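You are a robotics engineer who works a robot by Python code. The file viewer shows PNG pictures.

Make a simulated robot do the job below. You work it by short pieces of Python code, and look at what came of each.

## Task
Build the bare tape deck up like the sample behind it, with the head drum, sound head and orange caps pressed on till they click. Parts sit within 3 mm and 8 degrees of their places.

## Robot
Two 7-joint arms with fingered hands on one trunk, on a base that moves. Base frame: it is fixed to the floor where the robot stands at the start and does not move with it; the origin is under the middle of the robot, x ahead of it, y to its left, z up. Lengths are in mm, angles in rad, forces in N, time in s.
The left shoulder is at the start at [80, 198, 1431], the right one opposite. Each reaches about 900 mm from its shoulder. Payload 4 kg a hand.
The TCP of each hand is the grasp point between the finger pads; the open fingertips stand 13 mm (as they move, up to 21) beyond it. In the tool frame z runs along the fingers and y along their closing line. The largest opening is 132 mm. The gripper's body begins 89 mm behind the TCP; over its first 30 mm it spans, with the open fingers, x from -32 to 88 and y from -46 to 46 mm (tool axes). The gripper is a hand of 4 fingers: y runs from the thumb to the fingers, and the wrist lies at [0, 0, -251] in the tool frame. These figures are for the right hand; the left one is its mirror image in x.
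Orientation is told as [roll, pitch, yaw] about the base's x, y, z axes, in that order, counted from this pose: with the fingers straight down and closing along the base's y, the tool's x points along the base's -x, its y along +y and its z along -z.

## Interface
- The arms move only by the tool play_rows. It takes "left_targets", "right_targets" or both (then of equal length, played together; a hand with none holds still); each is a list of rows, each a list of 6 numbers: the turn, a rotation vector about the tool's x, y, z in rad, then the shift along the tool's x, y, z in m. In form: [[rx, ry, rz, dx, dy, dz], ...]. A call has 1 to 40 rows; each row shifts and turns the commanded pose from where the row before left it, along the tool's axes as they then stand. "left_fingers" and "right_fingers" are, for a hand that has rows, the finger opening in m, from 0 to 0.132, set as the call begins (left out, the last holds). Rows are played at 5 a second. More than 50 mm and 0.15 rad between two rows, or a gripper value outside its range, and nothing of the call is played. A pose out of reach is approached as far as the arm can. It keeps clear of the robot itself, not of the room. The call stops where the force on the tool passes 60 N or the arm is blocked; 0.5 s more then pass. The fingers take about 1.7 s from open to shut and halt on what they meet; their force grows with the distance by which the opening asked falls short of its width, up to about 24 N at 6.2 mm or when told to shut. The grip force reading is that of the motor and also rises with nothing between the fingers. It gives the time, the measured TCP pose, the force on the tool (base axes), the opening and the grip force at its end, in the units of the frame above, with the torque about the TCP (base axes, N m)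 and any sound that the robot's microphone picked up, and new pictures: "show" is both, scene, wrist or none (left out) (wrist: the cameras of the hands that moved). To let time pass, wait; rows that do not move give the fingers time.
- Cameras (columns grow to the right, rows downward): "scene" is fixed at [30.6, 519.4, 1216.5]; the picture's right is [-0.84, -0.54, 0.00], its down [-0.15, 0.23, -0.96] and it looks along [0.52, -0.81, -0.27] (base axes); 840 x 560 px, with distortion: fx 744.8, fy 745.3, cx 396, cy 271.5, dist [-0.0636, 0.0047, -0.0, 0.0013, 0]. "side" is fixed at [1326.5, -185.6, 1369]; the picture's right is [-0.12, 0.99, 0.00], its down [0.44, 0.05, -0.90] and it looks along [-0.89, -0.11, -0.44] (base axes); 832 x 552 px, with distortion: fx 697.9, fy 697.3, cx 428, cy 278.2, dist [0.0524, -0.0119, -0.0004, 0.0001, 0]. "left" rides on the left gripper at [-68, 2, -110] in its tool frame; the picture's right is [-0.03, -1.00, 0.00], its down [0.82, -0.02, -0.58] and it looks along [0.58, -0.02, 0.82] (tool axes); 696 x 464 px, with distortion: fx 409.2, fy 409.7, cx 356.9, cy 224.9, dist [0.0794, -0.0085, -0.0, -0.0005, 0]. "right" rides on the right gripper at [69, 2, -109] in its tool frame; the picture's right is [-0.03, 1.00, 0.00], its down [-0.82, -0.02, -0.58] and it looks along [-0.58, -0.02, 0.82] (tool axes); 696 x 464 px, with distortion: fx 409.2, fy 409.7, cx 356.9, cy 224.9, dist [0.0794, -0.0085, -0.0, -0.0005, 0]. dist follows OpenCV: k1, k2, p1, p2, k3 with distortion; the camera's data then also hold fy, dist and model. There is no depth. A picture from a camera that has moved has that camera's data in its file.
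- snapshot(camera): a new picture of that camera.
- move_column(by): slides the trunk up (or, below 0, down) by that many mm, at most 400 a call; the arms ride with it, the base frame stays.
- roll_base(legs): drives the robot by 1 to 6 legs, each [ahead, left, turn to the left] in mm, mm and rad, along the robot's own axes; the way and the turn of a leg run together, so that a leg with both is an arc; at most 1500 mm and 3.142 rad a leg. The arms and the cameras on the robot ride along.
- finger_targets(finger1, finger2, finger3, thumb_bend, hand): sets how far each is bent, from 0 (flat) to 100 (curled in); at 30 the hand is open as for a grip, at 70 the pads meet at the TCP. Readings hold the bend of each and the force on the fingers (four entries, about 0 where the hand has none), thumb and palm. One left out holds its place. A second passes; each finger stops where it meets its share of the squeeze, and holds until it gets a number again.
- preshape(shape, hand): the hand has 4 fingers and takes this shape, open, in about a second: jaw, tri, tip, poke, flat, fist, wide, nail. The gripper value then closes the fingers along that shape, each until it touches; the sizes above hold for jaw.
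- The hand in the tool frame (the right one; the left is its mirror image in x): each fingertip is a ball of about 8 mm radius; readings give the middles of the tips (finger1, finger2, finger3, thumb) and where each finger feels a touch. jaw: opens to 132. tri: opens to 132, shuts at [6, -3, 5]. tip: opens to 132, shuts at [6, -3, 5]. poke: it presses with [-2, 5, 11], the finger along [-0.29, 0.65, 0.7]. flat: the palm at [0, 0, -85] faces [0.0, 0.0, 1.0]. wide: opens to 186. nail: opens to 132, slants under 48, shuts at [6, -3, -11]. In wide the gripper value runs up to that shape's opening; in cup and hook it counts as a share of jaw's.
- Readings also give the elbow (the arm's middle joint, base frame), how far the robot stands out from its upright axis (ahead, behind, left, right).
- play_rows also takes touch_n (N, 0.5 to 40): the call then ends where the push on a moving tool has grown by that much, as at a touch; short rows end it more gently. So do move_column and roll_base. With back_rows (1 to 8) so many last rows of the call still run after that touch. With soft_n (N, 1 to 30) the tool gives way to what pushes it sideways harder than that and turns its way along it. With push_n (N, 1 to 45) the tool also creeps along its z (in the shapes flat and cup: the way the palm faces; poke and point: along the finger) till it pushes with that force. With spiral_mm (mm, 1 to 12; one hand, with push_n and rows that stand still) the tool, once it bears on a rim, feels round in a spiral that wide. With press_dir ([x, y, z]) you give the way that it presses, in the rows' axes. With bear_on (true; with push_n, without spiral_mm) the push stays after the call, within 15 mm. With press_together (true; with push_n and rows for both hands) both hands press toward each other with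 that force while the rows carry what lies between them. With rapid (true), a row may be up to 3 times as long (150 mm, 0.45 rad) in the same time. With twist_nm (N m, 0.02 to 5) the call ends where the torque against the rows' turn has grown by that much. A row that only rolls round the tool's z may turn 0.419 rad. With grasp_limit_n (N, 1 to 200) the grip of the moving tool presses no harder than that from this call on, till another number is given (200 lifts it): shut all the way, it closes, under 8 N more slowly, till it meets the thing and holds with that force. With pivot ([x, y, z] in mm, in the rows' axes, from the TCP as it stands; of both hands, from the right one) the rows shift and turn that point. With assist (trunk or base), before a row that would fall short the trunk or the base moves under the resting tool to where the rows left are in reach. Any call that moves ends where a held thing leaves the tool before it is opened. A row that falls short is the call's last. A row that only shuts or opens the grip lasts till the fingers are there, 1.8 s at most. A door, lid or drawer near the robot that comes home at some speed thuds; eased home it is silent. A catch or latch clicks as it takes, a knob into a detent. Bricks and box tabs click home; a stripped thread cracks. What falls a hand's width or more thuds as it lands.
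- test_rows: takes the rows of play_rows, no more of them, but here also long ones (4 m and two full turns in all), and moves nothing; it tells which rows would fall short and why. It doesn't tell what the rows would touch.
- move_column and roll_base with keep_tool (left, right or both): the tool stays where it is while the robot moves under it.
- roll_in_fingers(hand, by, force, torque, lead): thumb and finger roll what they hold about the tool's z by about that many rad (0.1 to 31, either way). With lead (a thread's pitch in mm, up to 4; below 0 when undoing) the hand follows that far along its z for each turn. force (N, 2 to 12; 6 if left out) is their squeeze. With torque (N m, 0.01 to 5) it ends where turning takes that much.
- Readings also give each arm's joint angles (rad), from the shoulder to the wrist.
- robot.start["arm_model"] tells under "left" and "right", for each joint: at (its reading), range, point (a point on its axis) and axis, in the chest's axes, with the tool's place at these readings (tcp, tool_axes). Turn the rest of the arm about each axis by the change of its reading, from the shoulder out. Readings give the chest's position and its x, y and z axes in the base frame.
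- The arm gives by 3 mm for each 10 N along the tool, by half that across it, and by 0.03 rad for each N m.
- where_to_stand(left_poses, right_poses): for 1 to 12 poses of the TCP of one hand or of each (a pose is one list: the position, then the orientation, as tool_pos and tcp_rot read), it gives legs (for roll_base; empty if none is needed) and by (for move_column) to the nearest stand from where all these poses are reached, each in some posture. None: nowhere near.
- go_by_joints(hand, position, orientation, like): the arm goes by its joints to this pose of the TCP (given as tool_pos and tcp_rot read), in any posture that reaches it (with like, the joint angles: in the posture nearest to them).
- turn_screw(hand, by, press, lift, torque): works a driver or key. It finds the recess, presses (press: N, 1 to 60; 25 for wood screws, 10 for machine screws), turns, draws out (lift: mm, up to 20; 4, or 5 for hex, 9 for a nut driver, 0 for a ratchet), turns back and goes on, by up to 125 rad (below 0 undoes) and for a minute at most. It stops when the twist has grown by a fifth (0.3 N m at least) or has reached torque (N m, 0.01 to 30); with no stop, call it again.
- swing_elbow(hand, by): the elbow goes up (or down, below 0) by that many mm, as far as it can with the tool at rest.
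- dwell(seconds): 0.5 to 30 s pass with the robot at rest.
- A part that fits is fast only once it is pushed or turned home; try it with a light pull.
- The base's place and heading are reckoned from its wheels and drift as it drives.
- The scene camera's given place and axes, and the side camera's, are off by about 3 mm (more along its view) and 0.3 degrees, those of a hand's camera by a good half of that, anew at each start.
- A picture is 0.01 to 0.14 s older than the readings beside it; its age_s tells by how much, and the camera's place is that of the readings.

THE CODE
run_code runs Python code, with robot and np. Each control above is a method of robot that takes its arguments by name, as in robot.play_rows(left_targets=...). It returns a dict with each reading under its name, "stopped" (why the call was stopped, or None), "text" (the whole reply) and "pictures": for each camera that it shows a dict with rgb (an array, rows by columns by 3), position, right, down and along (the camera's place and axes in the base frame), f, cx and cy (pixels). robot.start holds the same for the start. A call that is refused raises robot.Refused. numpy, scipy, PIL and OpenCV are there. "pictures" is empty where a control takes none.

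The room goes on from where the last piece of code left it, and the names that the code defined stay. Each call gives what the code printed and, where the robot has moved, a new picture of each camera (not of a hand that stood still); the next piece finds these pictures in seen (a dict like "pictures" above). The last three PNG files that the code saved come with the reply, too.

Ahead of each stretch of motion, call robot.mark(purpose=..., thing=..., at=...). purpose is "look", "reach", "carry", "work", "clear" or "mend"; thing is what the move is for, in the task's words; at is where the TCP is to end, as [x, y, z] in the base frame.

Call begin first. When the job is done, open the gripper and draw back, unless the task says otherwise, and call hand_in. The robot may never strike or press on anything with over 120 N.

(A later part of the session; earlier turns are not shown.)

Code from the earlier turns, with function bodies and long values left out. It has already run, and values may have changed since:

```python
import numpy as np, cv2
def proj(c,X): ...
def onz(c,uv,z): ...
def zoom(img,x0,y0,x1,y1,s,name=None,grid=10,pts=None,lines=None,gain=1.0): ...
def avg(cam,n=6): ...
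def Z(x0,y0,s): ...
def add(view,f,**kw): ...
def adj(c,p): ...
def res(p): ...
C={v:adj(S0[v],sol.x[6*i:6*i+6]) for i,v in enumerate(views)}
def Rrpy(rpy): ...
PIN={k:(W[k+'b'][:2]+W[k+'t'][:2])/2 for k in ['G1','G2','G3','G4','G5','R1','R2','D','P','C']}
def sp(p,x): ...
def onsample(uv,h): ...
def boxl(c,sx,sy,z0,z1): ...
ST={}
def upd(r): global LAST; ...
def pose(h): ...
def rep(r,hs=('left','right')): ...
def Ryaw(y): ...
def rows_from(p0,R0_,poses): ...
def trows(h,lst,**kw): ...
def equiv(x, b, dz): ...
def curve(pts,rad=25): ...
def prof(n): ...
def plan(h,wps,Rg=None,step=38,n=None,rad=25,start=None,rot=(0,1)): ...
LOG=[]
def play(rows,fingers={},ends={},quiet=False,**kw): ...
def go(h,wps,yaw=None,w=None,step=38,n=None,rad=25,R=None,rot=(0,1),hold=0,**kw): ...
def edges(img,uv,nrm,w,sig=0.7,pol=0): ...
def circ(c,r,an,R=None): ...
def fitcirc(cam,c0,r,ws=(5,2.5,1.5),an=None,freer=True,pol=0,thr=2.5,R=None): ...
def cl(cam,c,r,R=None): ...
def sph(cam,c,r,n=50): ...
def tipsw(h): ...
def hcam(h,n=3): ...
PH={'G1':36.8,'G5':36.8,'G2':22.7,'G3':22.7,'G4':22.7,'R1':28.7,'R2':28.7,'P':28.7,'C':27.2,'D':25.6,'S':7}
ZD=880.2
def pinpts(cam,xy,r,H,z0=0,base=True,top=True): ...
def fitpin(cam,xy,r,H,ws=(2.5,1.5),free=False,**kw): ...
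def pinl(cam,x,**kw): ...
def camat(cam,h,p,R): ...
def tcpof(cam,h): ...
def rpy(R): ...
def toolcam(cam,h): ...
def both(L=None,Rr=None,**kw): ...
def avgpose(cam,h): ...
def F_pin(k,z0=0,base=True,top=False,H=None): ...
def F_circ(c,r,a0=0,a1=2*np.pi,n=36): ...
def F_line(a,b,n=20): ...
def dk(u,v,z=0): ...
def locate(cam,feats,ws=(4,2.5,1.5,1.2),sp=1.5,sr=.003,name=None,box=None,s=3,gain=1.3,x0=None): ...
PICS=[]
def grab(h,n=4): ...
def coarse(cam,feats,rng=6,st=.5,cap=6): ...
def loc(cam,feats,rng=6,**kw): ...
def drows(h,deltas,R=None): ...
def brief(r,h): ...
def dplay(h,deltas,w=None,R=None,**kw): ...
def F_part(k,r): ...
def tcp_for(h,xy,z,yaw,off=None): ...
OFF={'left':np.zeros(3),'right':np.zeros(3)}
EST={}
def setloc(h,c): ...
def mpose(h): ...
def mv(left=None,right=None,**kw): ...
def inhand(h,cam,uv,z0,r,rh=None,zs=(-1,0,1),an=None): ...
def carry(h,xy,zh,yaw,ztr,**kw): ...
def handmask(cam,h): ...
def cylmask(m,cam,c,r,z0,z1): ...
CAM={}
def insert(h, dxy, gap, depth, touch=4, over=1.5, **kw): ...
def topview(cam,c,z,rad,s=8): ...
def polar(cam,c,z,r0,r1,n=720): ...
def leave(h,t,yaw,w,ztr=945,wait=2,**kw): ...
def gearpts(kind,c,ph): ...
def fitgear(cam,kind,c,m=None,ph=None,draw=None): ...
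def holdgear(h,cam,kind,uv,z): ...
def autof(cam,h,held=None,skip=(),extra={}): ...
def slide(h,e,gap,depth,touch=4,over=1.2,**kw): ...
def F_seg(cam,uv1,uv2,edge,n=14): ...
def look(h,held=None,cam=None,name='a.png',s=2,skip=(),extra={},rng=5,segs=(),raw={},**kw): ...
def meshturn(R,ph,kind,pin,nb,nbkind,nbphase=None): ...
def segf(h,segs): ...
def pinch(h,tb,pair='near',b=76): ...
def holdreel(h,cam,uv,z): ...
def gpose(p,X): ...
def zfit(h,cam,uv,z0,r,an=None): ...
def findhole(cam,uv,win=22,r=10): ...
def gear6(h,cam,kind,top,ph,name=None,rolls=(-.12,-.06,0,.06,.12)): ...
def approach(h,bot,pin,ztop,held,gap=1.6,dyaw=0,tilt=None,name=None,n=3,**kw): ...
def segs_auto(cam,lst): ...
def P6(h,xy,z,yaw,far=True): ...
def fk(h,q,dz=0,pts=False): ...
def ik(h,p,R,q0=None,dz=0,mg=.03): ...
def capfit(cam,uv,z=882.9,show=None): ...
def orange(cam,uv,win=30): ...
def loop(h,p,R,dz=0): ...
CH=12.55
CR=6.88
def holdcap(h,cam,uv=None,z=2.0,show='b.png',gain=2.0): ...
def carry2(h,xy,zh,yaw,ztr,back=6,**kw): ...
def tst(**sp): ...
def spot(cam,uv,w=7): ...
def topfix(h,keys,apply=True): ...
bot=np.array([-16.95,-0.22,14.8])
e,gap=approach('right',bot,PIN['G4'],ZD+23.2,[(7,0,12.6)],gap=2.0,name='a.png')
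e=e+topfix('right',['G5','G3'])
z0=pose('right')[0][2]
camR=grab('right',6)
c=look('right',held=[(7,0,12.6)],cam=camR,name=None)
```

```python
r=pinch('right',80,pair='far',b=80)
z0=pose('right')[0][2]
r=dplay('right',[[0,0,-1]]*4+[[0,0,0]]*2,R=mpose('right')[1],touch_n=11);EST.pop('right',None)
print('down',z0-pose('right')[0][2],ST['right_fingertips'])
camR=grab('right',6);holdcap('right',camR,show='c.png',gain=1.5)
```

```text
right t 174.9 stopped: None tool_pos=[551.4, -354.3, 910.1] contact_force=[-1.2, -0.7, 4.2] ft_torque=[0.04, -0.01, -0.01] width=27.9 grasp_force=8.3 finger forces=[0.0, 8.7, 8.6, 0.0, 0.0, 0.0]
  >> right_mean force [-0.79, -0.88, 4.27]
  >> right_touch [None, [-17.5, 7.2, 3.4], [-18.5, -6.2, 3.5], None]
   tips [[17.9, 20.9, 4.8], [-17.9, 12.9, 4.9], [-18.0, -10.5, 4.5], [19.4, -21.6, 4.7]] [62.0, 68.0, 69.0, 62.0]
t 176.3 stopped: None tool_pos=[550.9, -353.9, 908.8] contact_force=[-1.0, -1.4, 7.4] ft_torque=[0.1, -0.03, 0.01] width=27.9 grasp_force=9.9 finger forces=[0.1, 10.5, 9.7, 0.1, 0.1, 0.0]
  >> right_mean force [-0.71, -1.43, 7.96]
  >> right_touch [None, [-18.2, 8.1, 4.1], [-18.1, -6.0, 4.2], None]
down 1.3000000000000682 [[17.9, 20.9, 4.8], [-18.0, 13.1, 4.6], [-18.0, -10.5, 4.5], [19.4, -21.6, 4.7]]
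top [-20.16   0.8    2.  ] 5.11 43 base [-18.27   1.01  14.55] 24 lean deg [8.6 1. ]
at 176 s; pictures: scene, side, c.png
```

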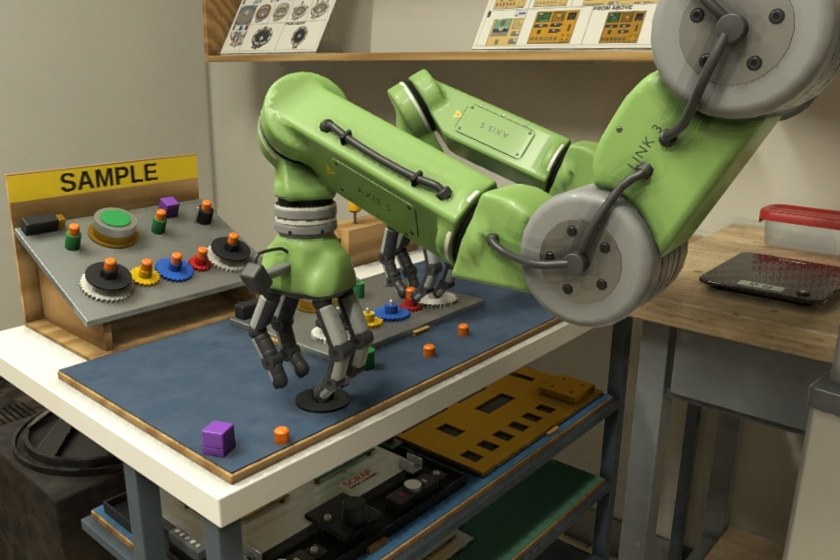

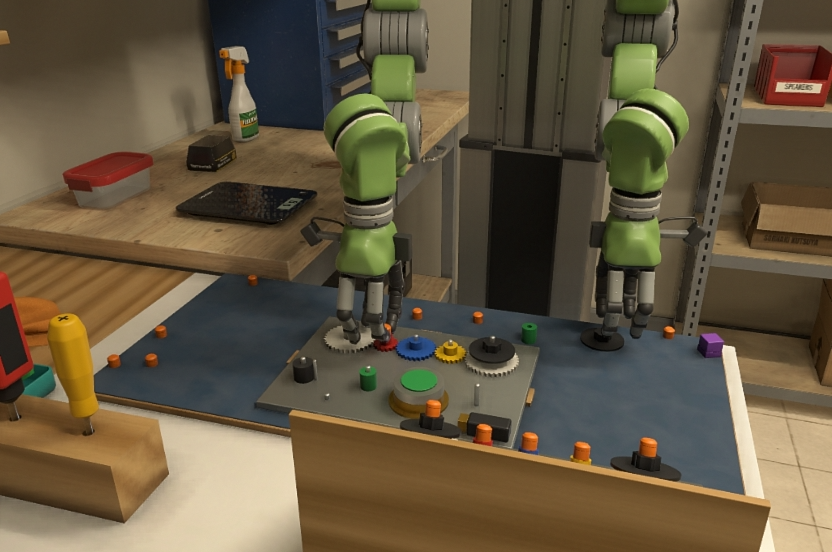

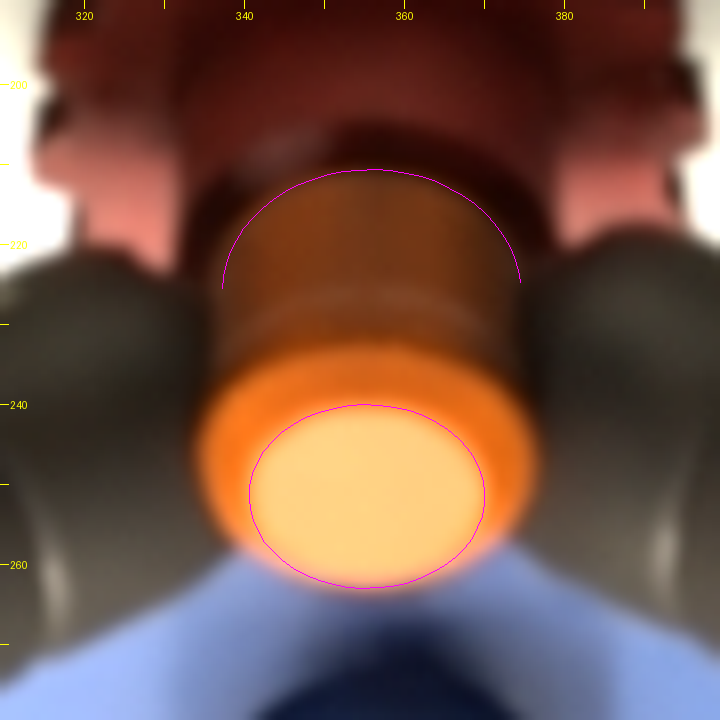

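```python
z0=pose('right')[0][2]
r=dplay('right',[[-.35,-1.0,0]]+[[0,0,0]]*3,R=mpose('right')[1],push_n=15);EST.pop('right',None)
print('down',z0-pose('right')[0][2],ST['right_fingertips']);print(r['text'][-500:])
camR=grab('right',6);holdcap('right',camR,uv=orange(camR,(355,252)),z=-1.5,show='c.png',gain=1.5)
```

```text
t 177.4 stopped: None tool_pos=[553.9, -354.3, 907.0] contact_force=[-1.5, 0.3, 14.3] ft_torque=[0.21, 0.01, 0.01] width=27.9 grasp_force=12.2 finger forces=[0.1, 13.1, 10.8, 0.0, 0.0, 0.1]
  >> right_mean force [-0.54, 0.93, 13.4]
  >> right_touch [None, [-19.1, 9.5, 6.7], [-17.8, -6.0, 4.5], None]
down 1.7999999999999545 [[17.9, 20.9, 4.8], [-18.0, 13.1, 4.6], [-17.7, -9.8, 3.1], [19.4, -21.6, 4.7]]
.4, -21.6, 4.7]]
right_touch: [-, [-19.1, 9.5, 6.7], [-17.8, -6.0, 4.5], -]
right_joint angles: [-0.351, 0.244, 0.328, 1.351, 2.19, 2.471, -0.726]
right_elbow: [255.7, -382.6, 1086.8]
right joints allow a turn about the tool's z of: [3.665, -2.443]
trunk travel left (down, up): [-781.0, 59.0]
robot x, y, heading: [68.2, -179.0, -0.277]
stands out: [578.0, 275.0, 347.0, 284.0]
chest position: [68.4, -179.5, 1372.3]
chest axes: [[0.962, -0.273, 0.0], [0.273, 0.962, -0.0005], [0.0001, 0.0005, 1.0]]
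top [-18.2    1.53  -1.5 ] 5.04 41 base [-16.74   1.65  11.05] 25 lean deg [6.7 0.5]
at 177 s; pictures: scene, side, c.png
```

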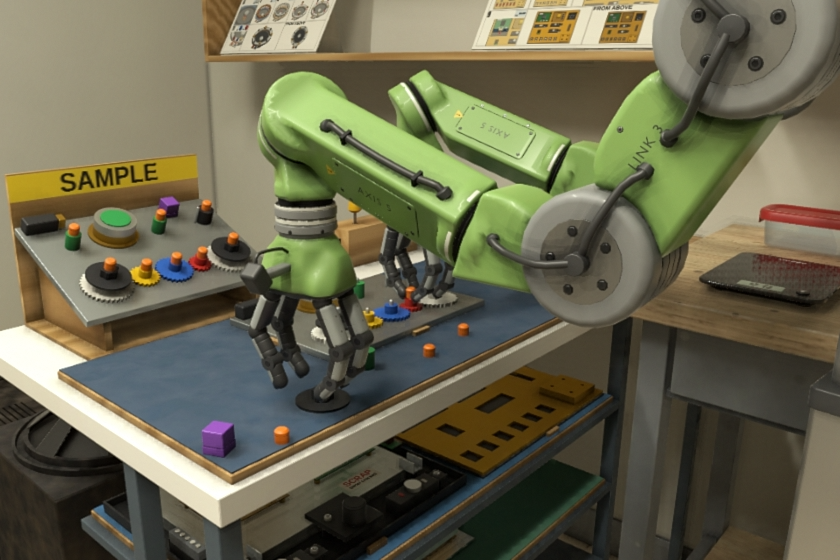

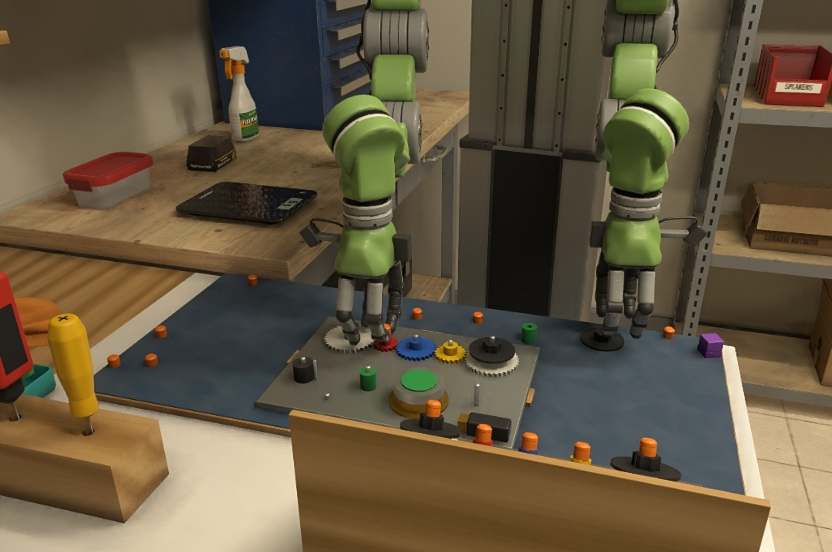

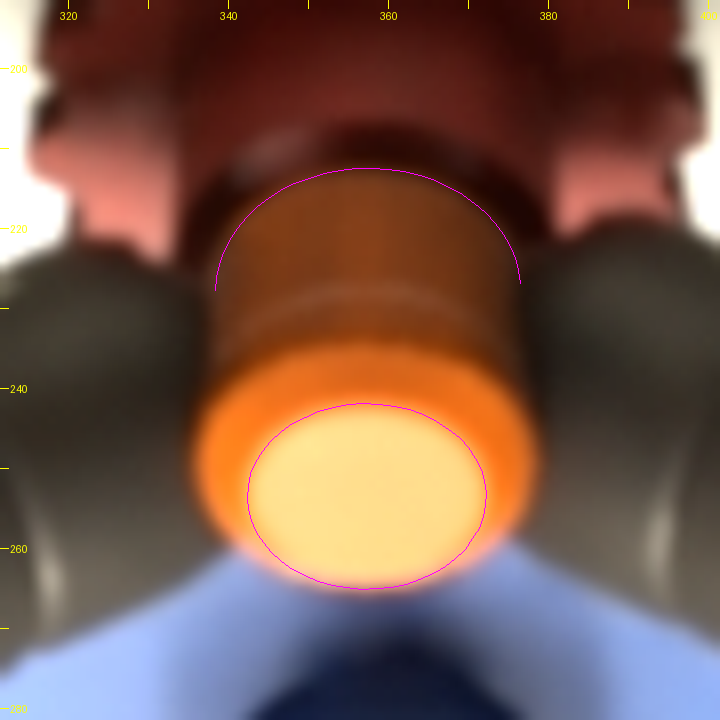

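```python
for i,t in enumerate(LOG):
    for l in t.split('\n'):
        if 'heard' in l: print(i,len(LOG),l,[x for x in t.split('\n') if 'contact_force' in x or 'stopped' in x or 'time' in x])
c=look('right',held=[(7,0,12.6)],cam=camR,name=None);topfix('right',['G5','G3'])
c=CAM['right']
for z in(29,30,31):
    a=fitcirc(c,onz(c,(357,253.5),ZD+z),5.05,ws=(2,1.5,1.2),an=-1.73+np.linspace(-2,2,44),pol=-1)
    b=fitcirc(c,a[0]-[0,0,CH],CR,ws=(4,2,1.5),an=-1.73+np.linspace(-1.15,1.15,30),freer=False,thr=.7)
    print(z,a[0][:2]-PIN['G4'],a[1],b[0][:2]-PIN['G4'])
sd=avg('side',12);sc=avg('scene',12)
for nm,im,fn in(('side',sd,'a.png'),('scene',sc,'b.png')):
    cam=C[nm];u,v=proj(cam,np.r_[PIN['G4'],ZD+22])[0].round().astype(int);an=np.linspace(0,6.29,40)
    zoom(im['rgb'],u-28,v-24,u+28,v+24,18,fn,gain=1.4,lines=[proj(cam,circ(np.r_[PIN['G4'],ZD+z],r_,an)) for z,r_ in((29.5,4.8),(16.05,9.05))])
```

```text
10 62 heard: snap ['time_s: 33.7', 'left_contact_force: [-0.2, 0.2, 0.3]', 'right_contact_force: [3.4, 0.7, -3.3]', "stopped in row 9 (right hand): the force on the tool changed by as much as was asked; the commanded pose now lies on the row's line, as far along as the tool got"]
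coarse [-2. -1.  0.]
locate [-1.91 -0.8   0.46] [ 1.6  -0.33 -2.58] {'G2': '5/8', 'G3': '5/8', 'G5': '16/32', 'C': '12/17', 'eN': '11/11'}
right TCP in map [ 550.07 -355.96  908.31] rpy mrad [  -5.  -12. 1410.] map-read [-3.83 -1.66  1.31]
tops {'G5': [-0.16, 0.73], 'G3': [0.55, 1.65]}
29 [0.45 1.66] 5.074193197484336 [0.14 0.22]
30 [0.29 0.83] 5.026671470344963 [ 0.02 -0.45]
31 [0.13 0.01] 4.9791498898508095 [-0.1  -1.11]
at 177 s; pictures: a.png, b.png
```

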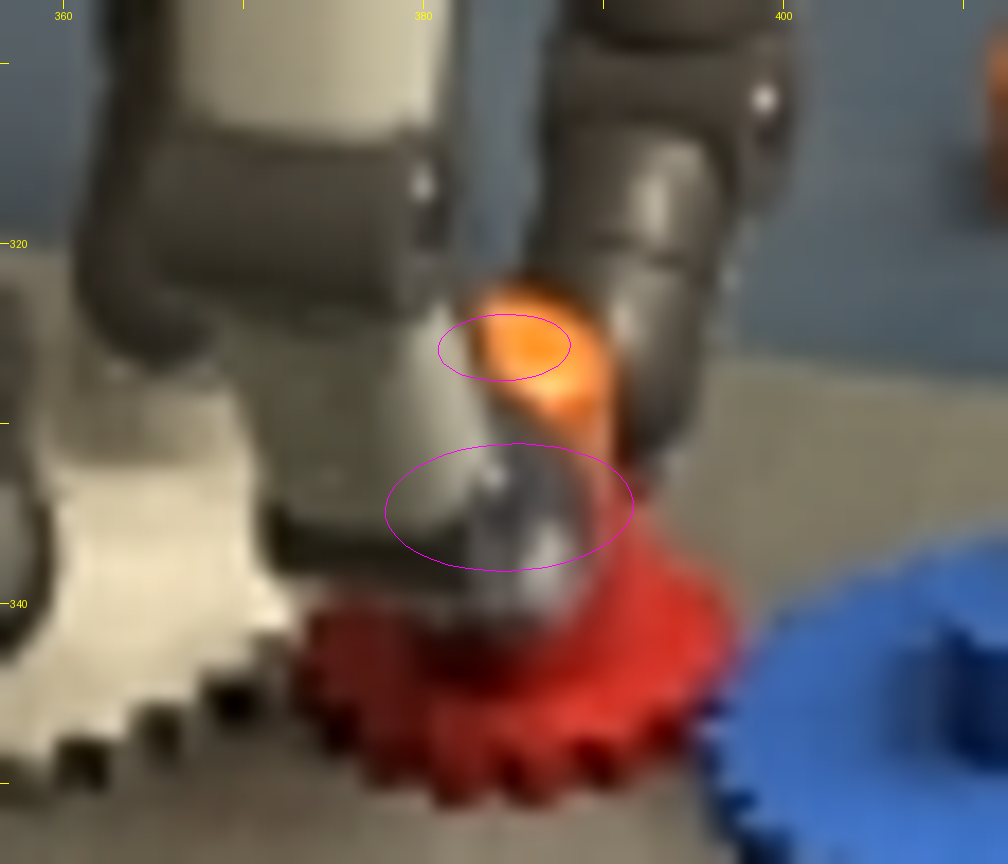

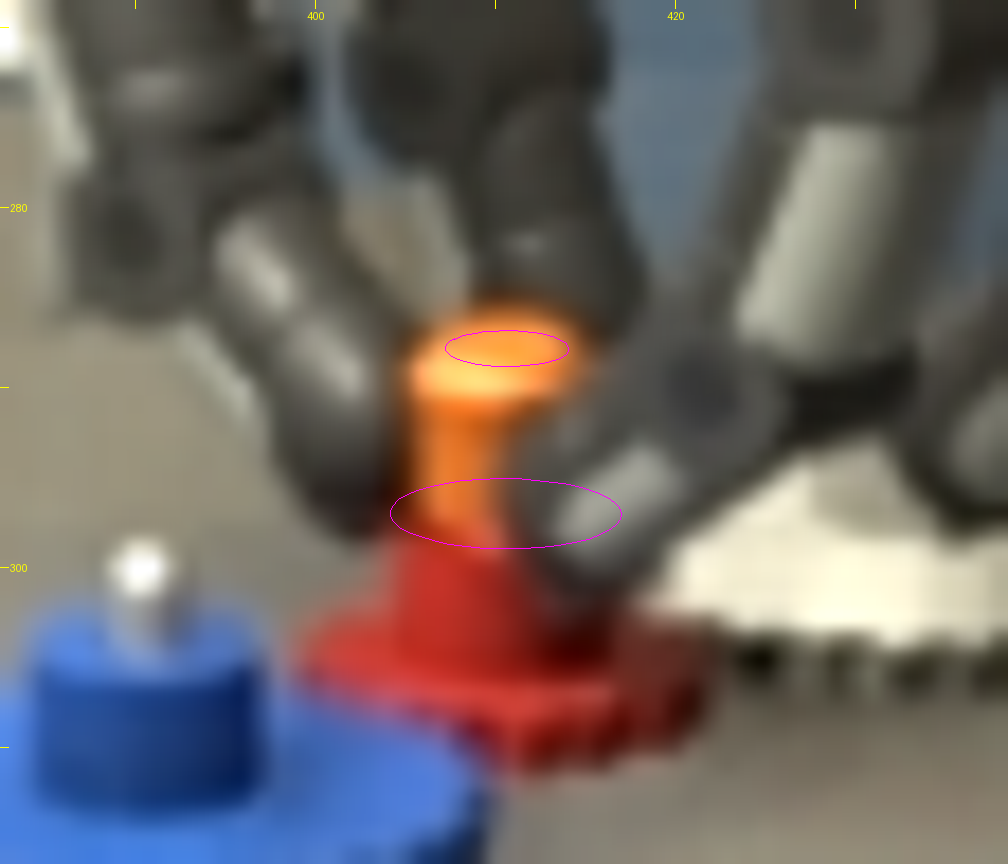

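```python
robot.mark(purpose='work',thing='orange cap: light pull',at=(pose('right')[0]+[0,0,4]).tolist())
z0=pose('right')[0][2]
r=dplay('right',[[0,0,3],[0,0,3],[0,0,1.5],[0,0,0],[0,0,0]],R=Ryaw(1.41));EST.pop('right',None)
print('up',pose('right')[0][2]-z0,ST['right_fingertips'])
camR=grab('right',6);holdcap('right',camR,uv=orange(camR,(355,252)),z=-1.5,show='c.png',gain=1.5)
c=look('right',held=[(7,0,12.6)],cam=camR,name=None);topfix('right',['G5','G3'])
p,R=EST['right'];print('pin in tool',R.T@(np.r_[PIN['G4'],ZD+23.2]-p))
```

```text
t 178.5 stopped: None tool_pos=[551.8, -355.0, 907.6] contact_force=[2.8, -0.4, 2.5] ft_torque=[0.04, -0.04, -0.06] width=27.9 grasp_force=7.5 finger forces=[0.0, 5.5, 9.4, 0.0, 0.0, 0.0]
  >> right_mean force [2.72, 0.74, 3.37]
  >> right_touch [None, [-15.4, 10.4, 10.4], [-18.3, -7.1, 8.6], None]
up 0.6000000000000227 [[17.9, 20.9, 4.8], [-18.5, 12.6, 4.1], [-18.2, -8.9, 2.9], [19.4, -21.6, 4.7]]
top [-16.63   1.14  -1.5 ] 5.04 44 base [-16.13   1.25  11.05] 30 lean deg [2.3 0.5]
coarse [0.  0.5 0. ]
locate [-0.46  0.87  0.53] [-0.52 -2.42 -2.65] {'G2': '3/8', 'G3': '5/8', 'G5': '16/32', 'C': '12/16', 'eN': '11/11'}
right TCP in map [ 548.95 -356.06  909.53] rpy mrad [  -3.   -3. 1409.] map-read [-2.85 -1.06  1.93]
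tops {'G5': [-0.14, 0.82], 'G3': [0.44, 1.81]}
pin in tool [-17.5    0.71   6.18]
at 179 s; pictures: scene, side, c.png
```

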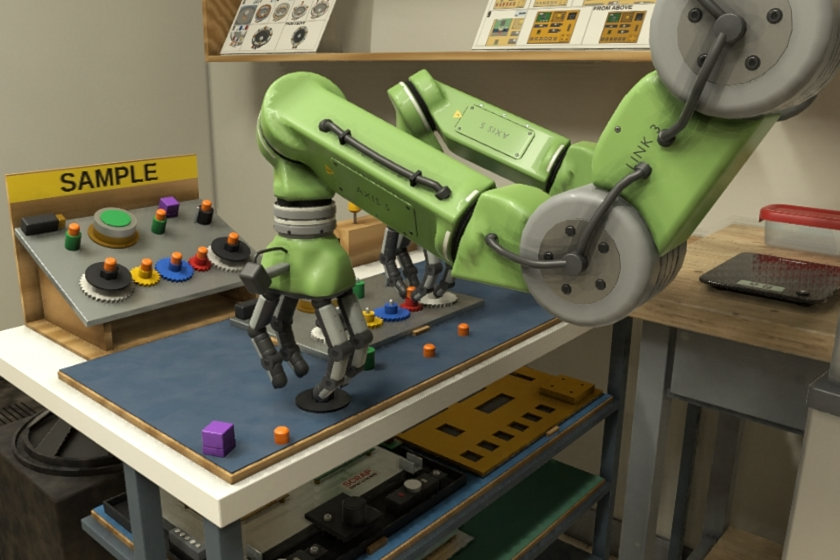

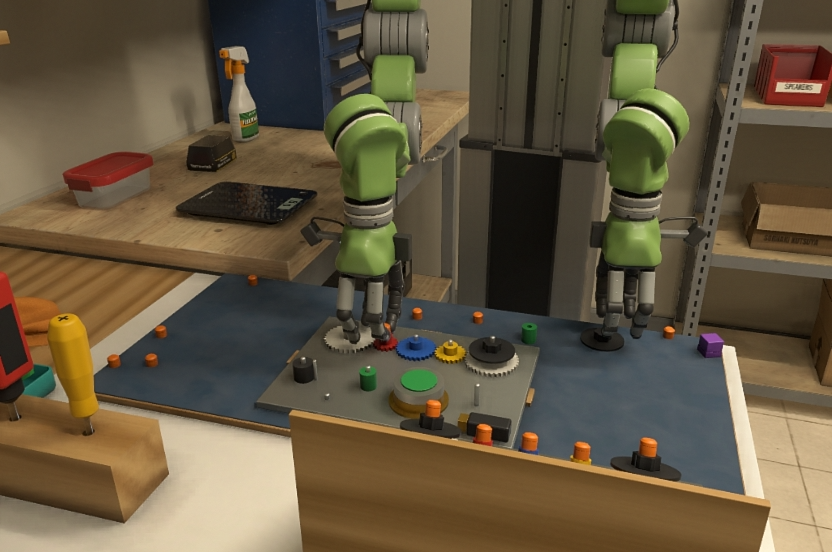

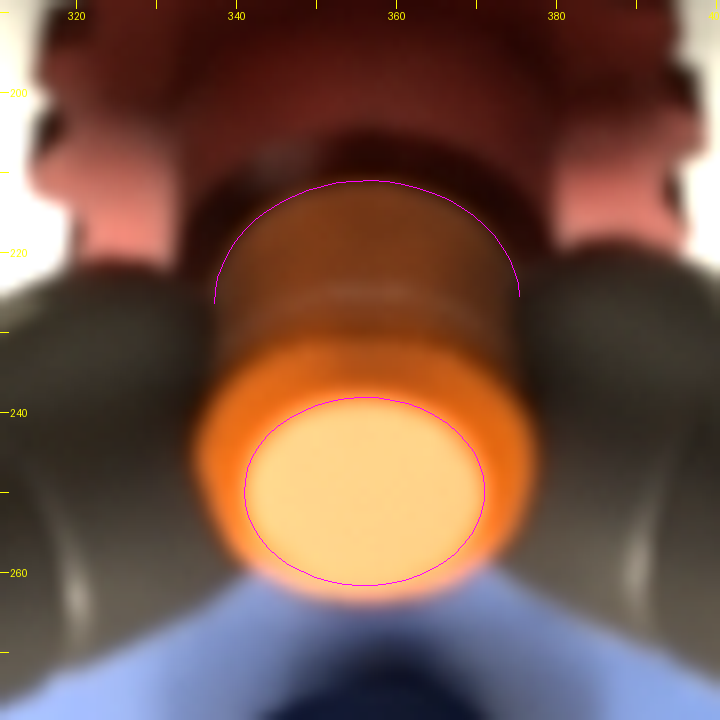

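```python
robot.mark(purpose='mend',thing='orange cap: grip higher',at=(pose('right')[0]+[0,0,4]).tolist())
z0=pose('right')[0][2];R=Ryaw(1.41)
r=dplay('right',[R@np.array([0,.3,0])+[0,0,2.5],[0,0,2.5],[0,0,0]],R=R,w=22,grasp_limit_n=200);EST.pop('right',None)
print('up',pose('right')[0][2]-z0,ST['right_fingertips'])
camR=grab('right',6)
c=look('right',held=[(7,0,12.6)],cam=camR,name='a.png');topfix('right',['G5','G3'])
p,R=EST['right'];print('pin in tool',R.T@(np.r_[PIN['G4'],ZD+23.2]-p))
holdcap('right',camR,uv=orange(camR,(355,246)),z=p[2]-ZD-29.5,show='c.png',gain=1.5)
```

```text
t 179.6 stopped: None tool_pos=[551.5, -355.2, 910.8] contact_force=[1.4, 0.5, 0.6] ft_torque=[0.0, -0.01, -0.02] width=19.3 grasp_force=0.1 finger forces=[0.0, 0.5, 0.9, 0.0, 0.0, 0.1]
  >> right_touch [None, [-17.2, 6.8, 2.9], [-15.4, -6.1, 3.6], None]
up 3.199999999999932 [[18.2, 18.9, 4.9], [-18.4, 11.9, 4.0], [-17.8, -10.5, 3.8], [18.5, -18.8, 5.4]]
coarse [-2.  -0.5  0. ]
locate [-2.06 -0.1  -0.59] [ 0.75  0.57 -2.91] {'G2': '4/8', 'G3': '5/8', 'G5': '17/32', 'C': '12/20', 'eN': '11/11'}
right TCP in map [ 547.7  -356.52  912.4 ] rpy mrad [   3.   -1. 1409.] map-read [-3.8  -1.32  1.6 ]
tops {'G5': [-0.21, 0.74], 'G3': [0.43, 1.48]}
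pin in tool [-17.94  -0.49   9.02]
top [-18.49   0.44   2.7 ] 5.1 42 base [-18.8   -0.03  15.25] 30 lean deg [-1.4 -2.1]
at 180 s; pictures: scene, right, side, a.png, c.png
```

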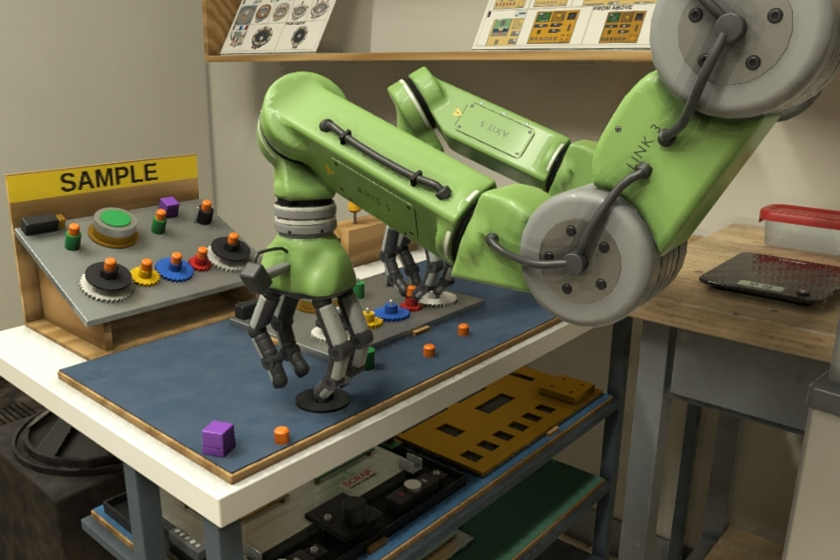

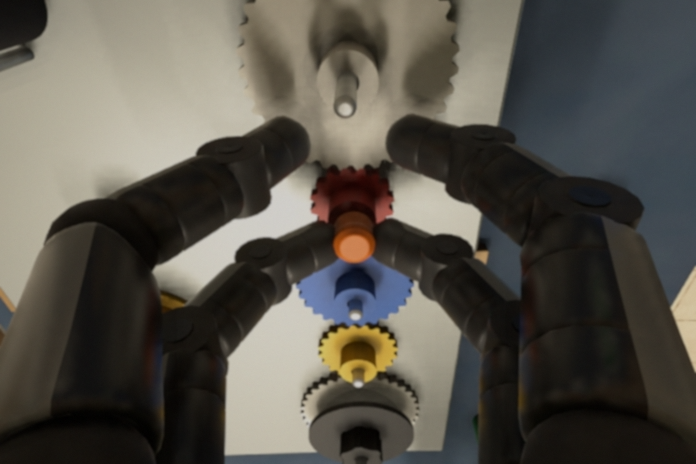

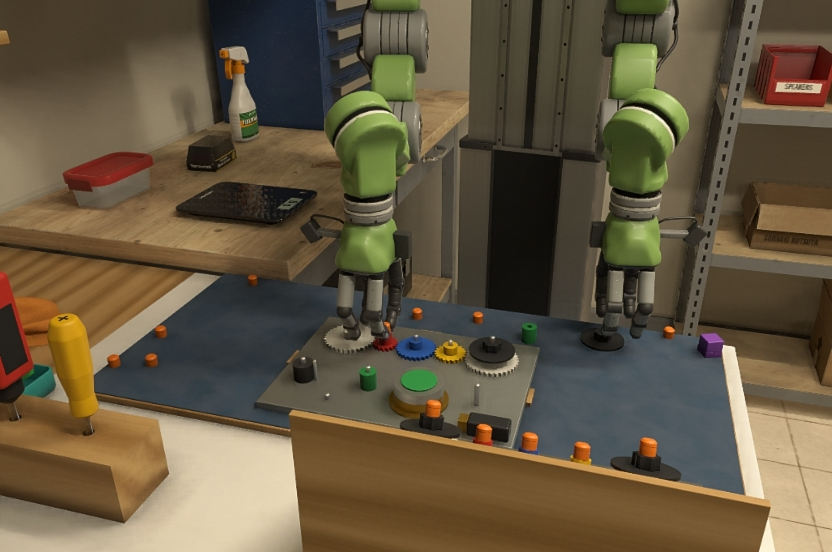

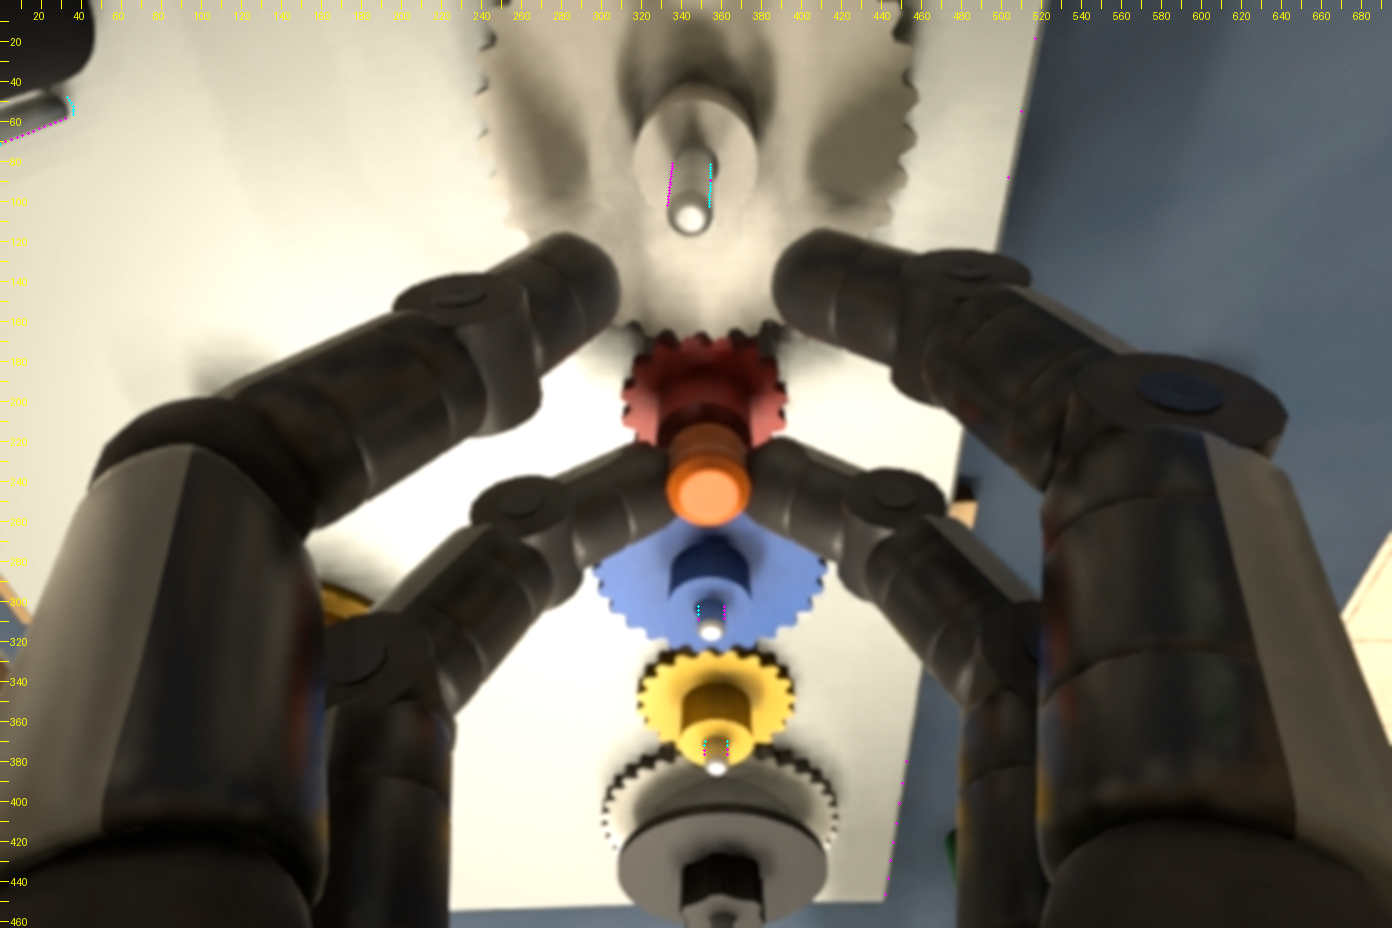

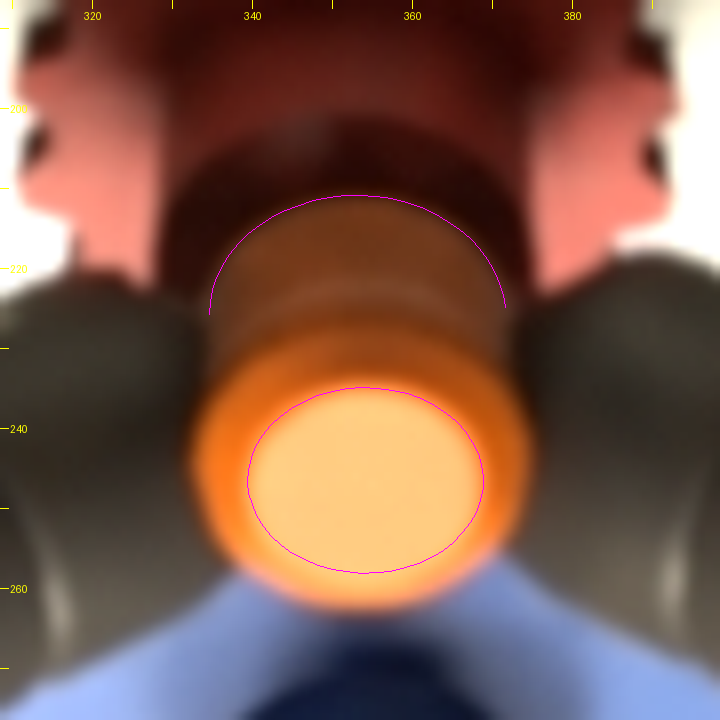

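```python
r=upd(robot.dwell(seconds=0.5));brief(r,'right');print(ST['right_fingertips'],ST['right_bend'])
camR=grab('right',6)
p,R=EST['right']
holdcap('right',camR,uv=orange(camR,(355,246)),z=p[2]-ZD-29.5,show='c.png',gain=1.5)
```

```text
t 180.1 stopped: None tool_pos=[551.6, -355.2, 910.9] contact_force=[0.9, 0.6, 0.4] ft_torque=[0.02, -0.03, 0.03] width=19.2 grasp_force=0.1 finger forces=[0.0, 0.9, 1.7, 0.0, 0.0, 0.0]
  >> right_mean force [0.67, 0.59, -0.11]
  >> right_touch [None, [-16.6, 6.2, 3.2], [-17.7, -5.4, 4.7], None]
[[18.2, 18.9, 4.9], [-17.7, 12.2, 4.3], [-17.8, -10.5, 3.8], [18.5, -18.8, 5.4]] [64.0, 68.0, 69.0, 63.0]
top [-18.4   0.5   2.7] 5.13 42 base [-18.78   0.07  15.25] 30 lean deg [-1.8 -1.9]
at 180 s; pictures: scene, side, c.png
```

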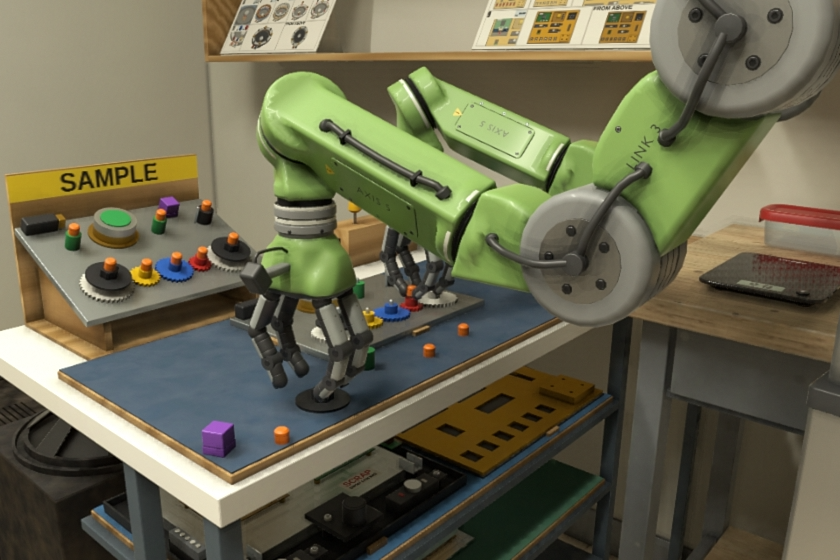

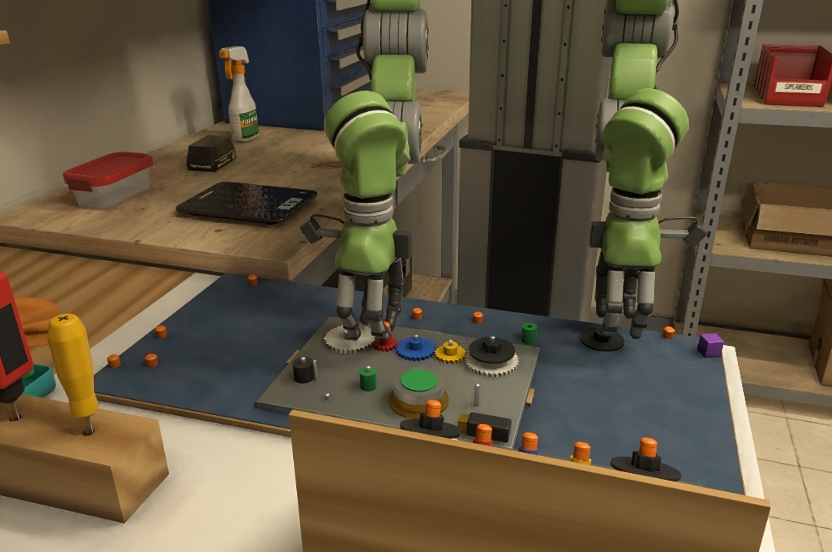

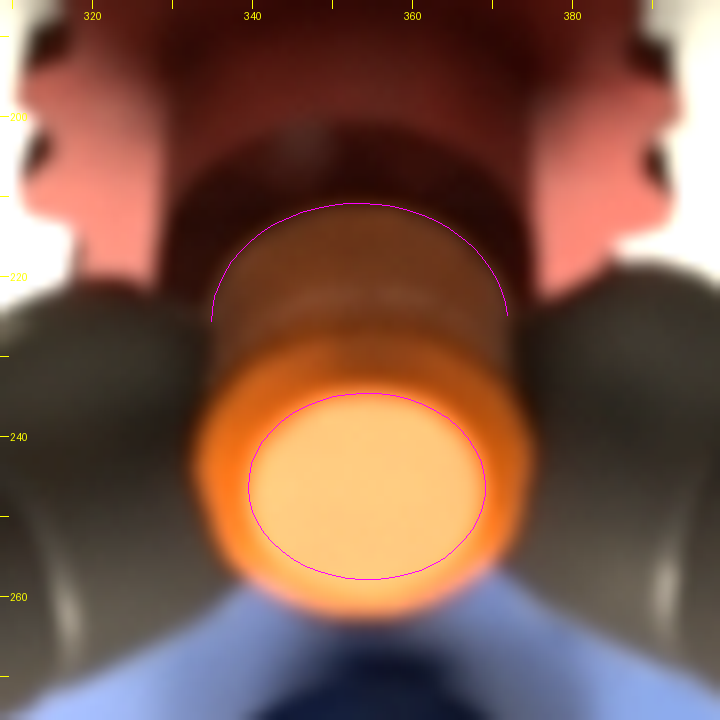

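```python
print([(i,x[0],x[1]) for i,x in enumerate(PICS)][-22:])
cand=[x for x in PICS if x[0]=='left' and abs(x[1]-154.2)<.2][0]
zoom(cand[2]['rgb'],80,125,145,180,14,'a.png',gain=1.0)
sc=avg('scene',16);zoom(sc['rgb'],262,415,302,452,22,'b.png',gain=1.0)
sd=avg('side',16);zoom(sd['rgb'],625,428,672,480,18,'c.png',gain=1.1)
```

```text
[(52, 'left', 146.5), (53, 'left', 147.5), (54, 'right', 150.2), (55, 'right', 154.2), (56, 'left', 154.2), (57, 'right', 157.7), (58, 'right', 160.2), (59, 'right', 161.4), (60, 'right', 162.5), (61, 'right', 163.5), (62, 'right', 164.4), (63, 'right', 165.0), (64, 'right', 166.7), (65, 'right', 167.6), (66, 'right', 170.9), (67, 'right', 171.9), (68, 'right', 174.1), (69, 'right', 176.3), (70, 'right', 177.4), (71, 'right', 178.5), (72, 'right', 179.6), (73, 'right', 180.1)]
at 180 s; pictures: a.png, b.png, c.png
```

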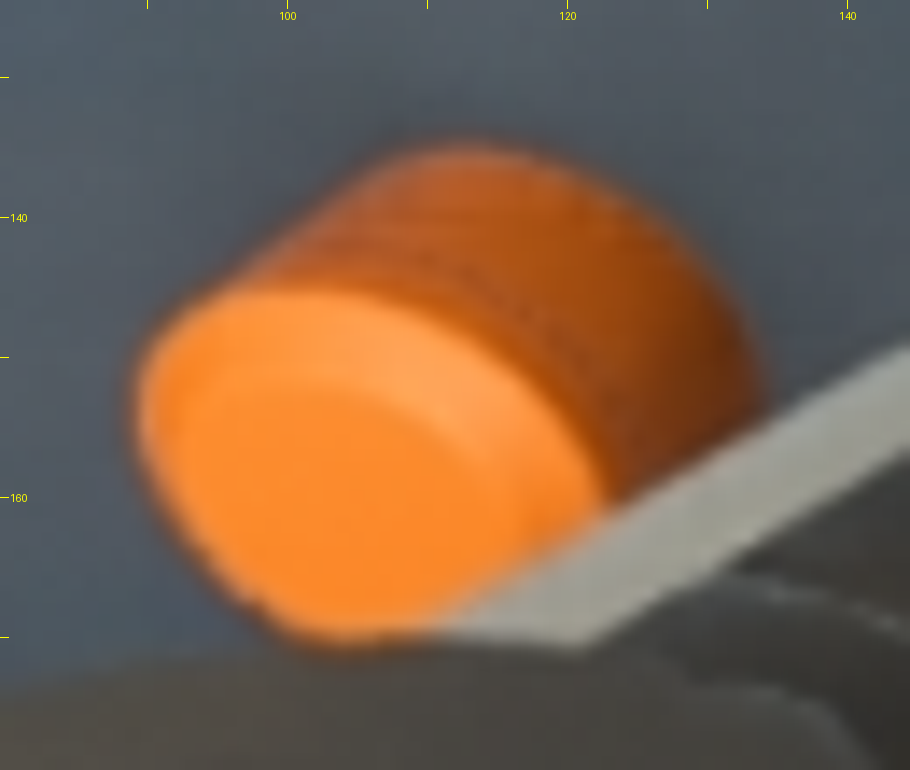

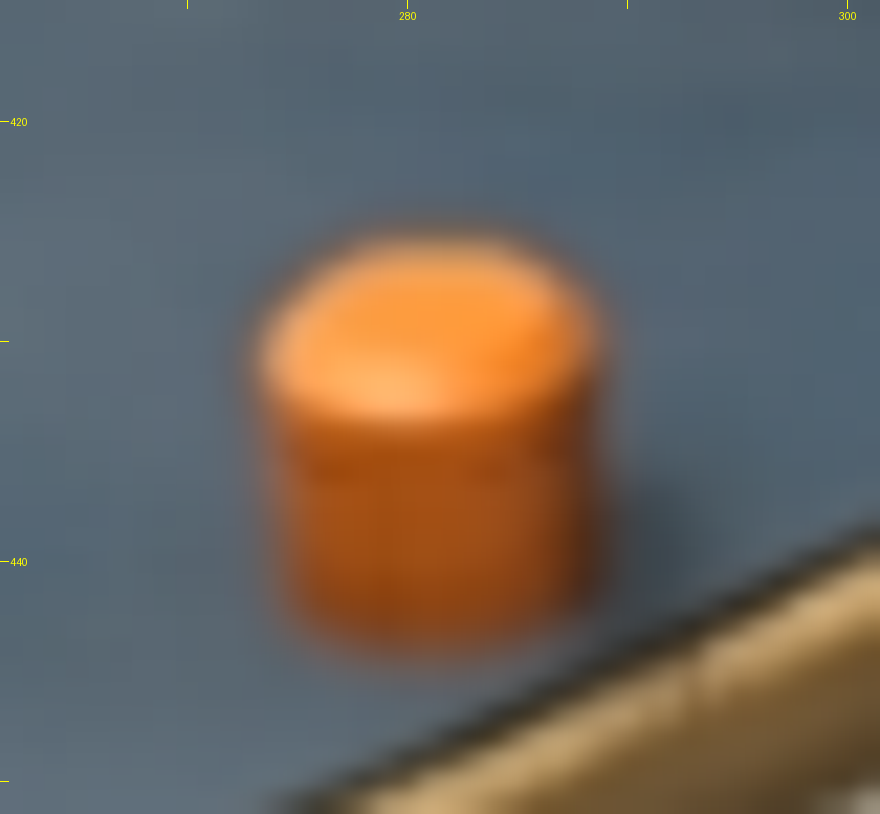

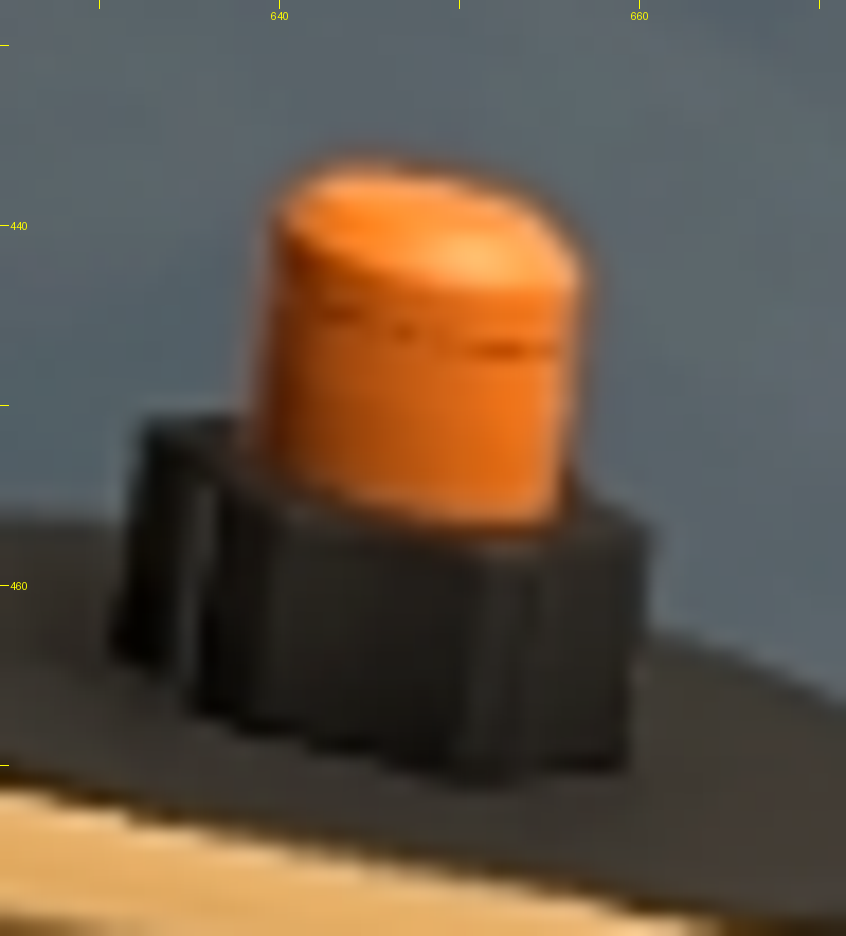

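```python
r=dplay('right',[[0,0,0]],w=27);print(ST['right_fingertips'],ST['right_bend'])
camR=grab('right',6)
c=look('right',held=[(7,0,12.6)],cam=camR,name=None);topfix('right',['G5','G3'])
p,R=EST['right'];print('pin in tool',R.T@(np.r_[PIN['G4'],ZD+23.2]-p))
holdcap('right',camR,uv=orange(camR,(355,244)),z=p[2]-ZD-29.5,show='c.png',gain=1.5)
```

```text
t 181.2 stopped: None tool_pos=[551.5, -355.2, 910.8] contact_force=[0.2, -1.3, 0.3] ft_torque=[0.0, -0.03, 0.02] width=23.1 grasp_force=0.1 finger forces=[0.0, 0.0, 0.3, 0.0, 0.1, 0.1]
  >> right_mean force [0.89, 0.21, -0.19]
  >> right_touch [None, None, [-15.4, -6.0, 4.0], None]
[[17.7, 21.1, 4.8], [-18.6, 14.6, 3.9], [-18.2, -10.9, 3.0], [19.1, -21.6, 5.3]] [62.0, 67.0, 69.0, 62.0]
coarse [-1.  0.  0.]
locate [-1.07 -0.02 -0.25] [ 0.67  0.44 -2.69] {'G2': '4/8', 'G3': '5/8', 'G5': '16/32', 'C': '11/18', 'eN': '12/12'}
right TCP in map [ 547.72 -356.42  912.46] rpy mrad [   3.   -1. 1409.] map-read [-3.78 -1.22  1.66]
tops {'G5': [-0.17, 0.72], 'G3': [0.4, 1.55]}
pin in tool [-17.87  -0.49   9.09]
top [-17.05   2.53   2.76] 4.76 37 base [-16.5    2.62  15.31] 6 lean deg [2.5 0.4]
at 181 s; pictures: scene, right, side, c.png
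```

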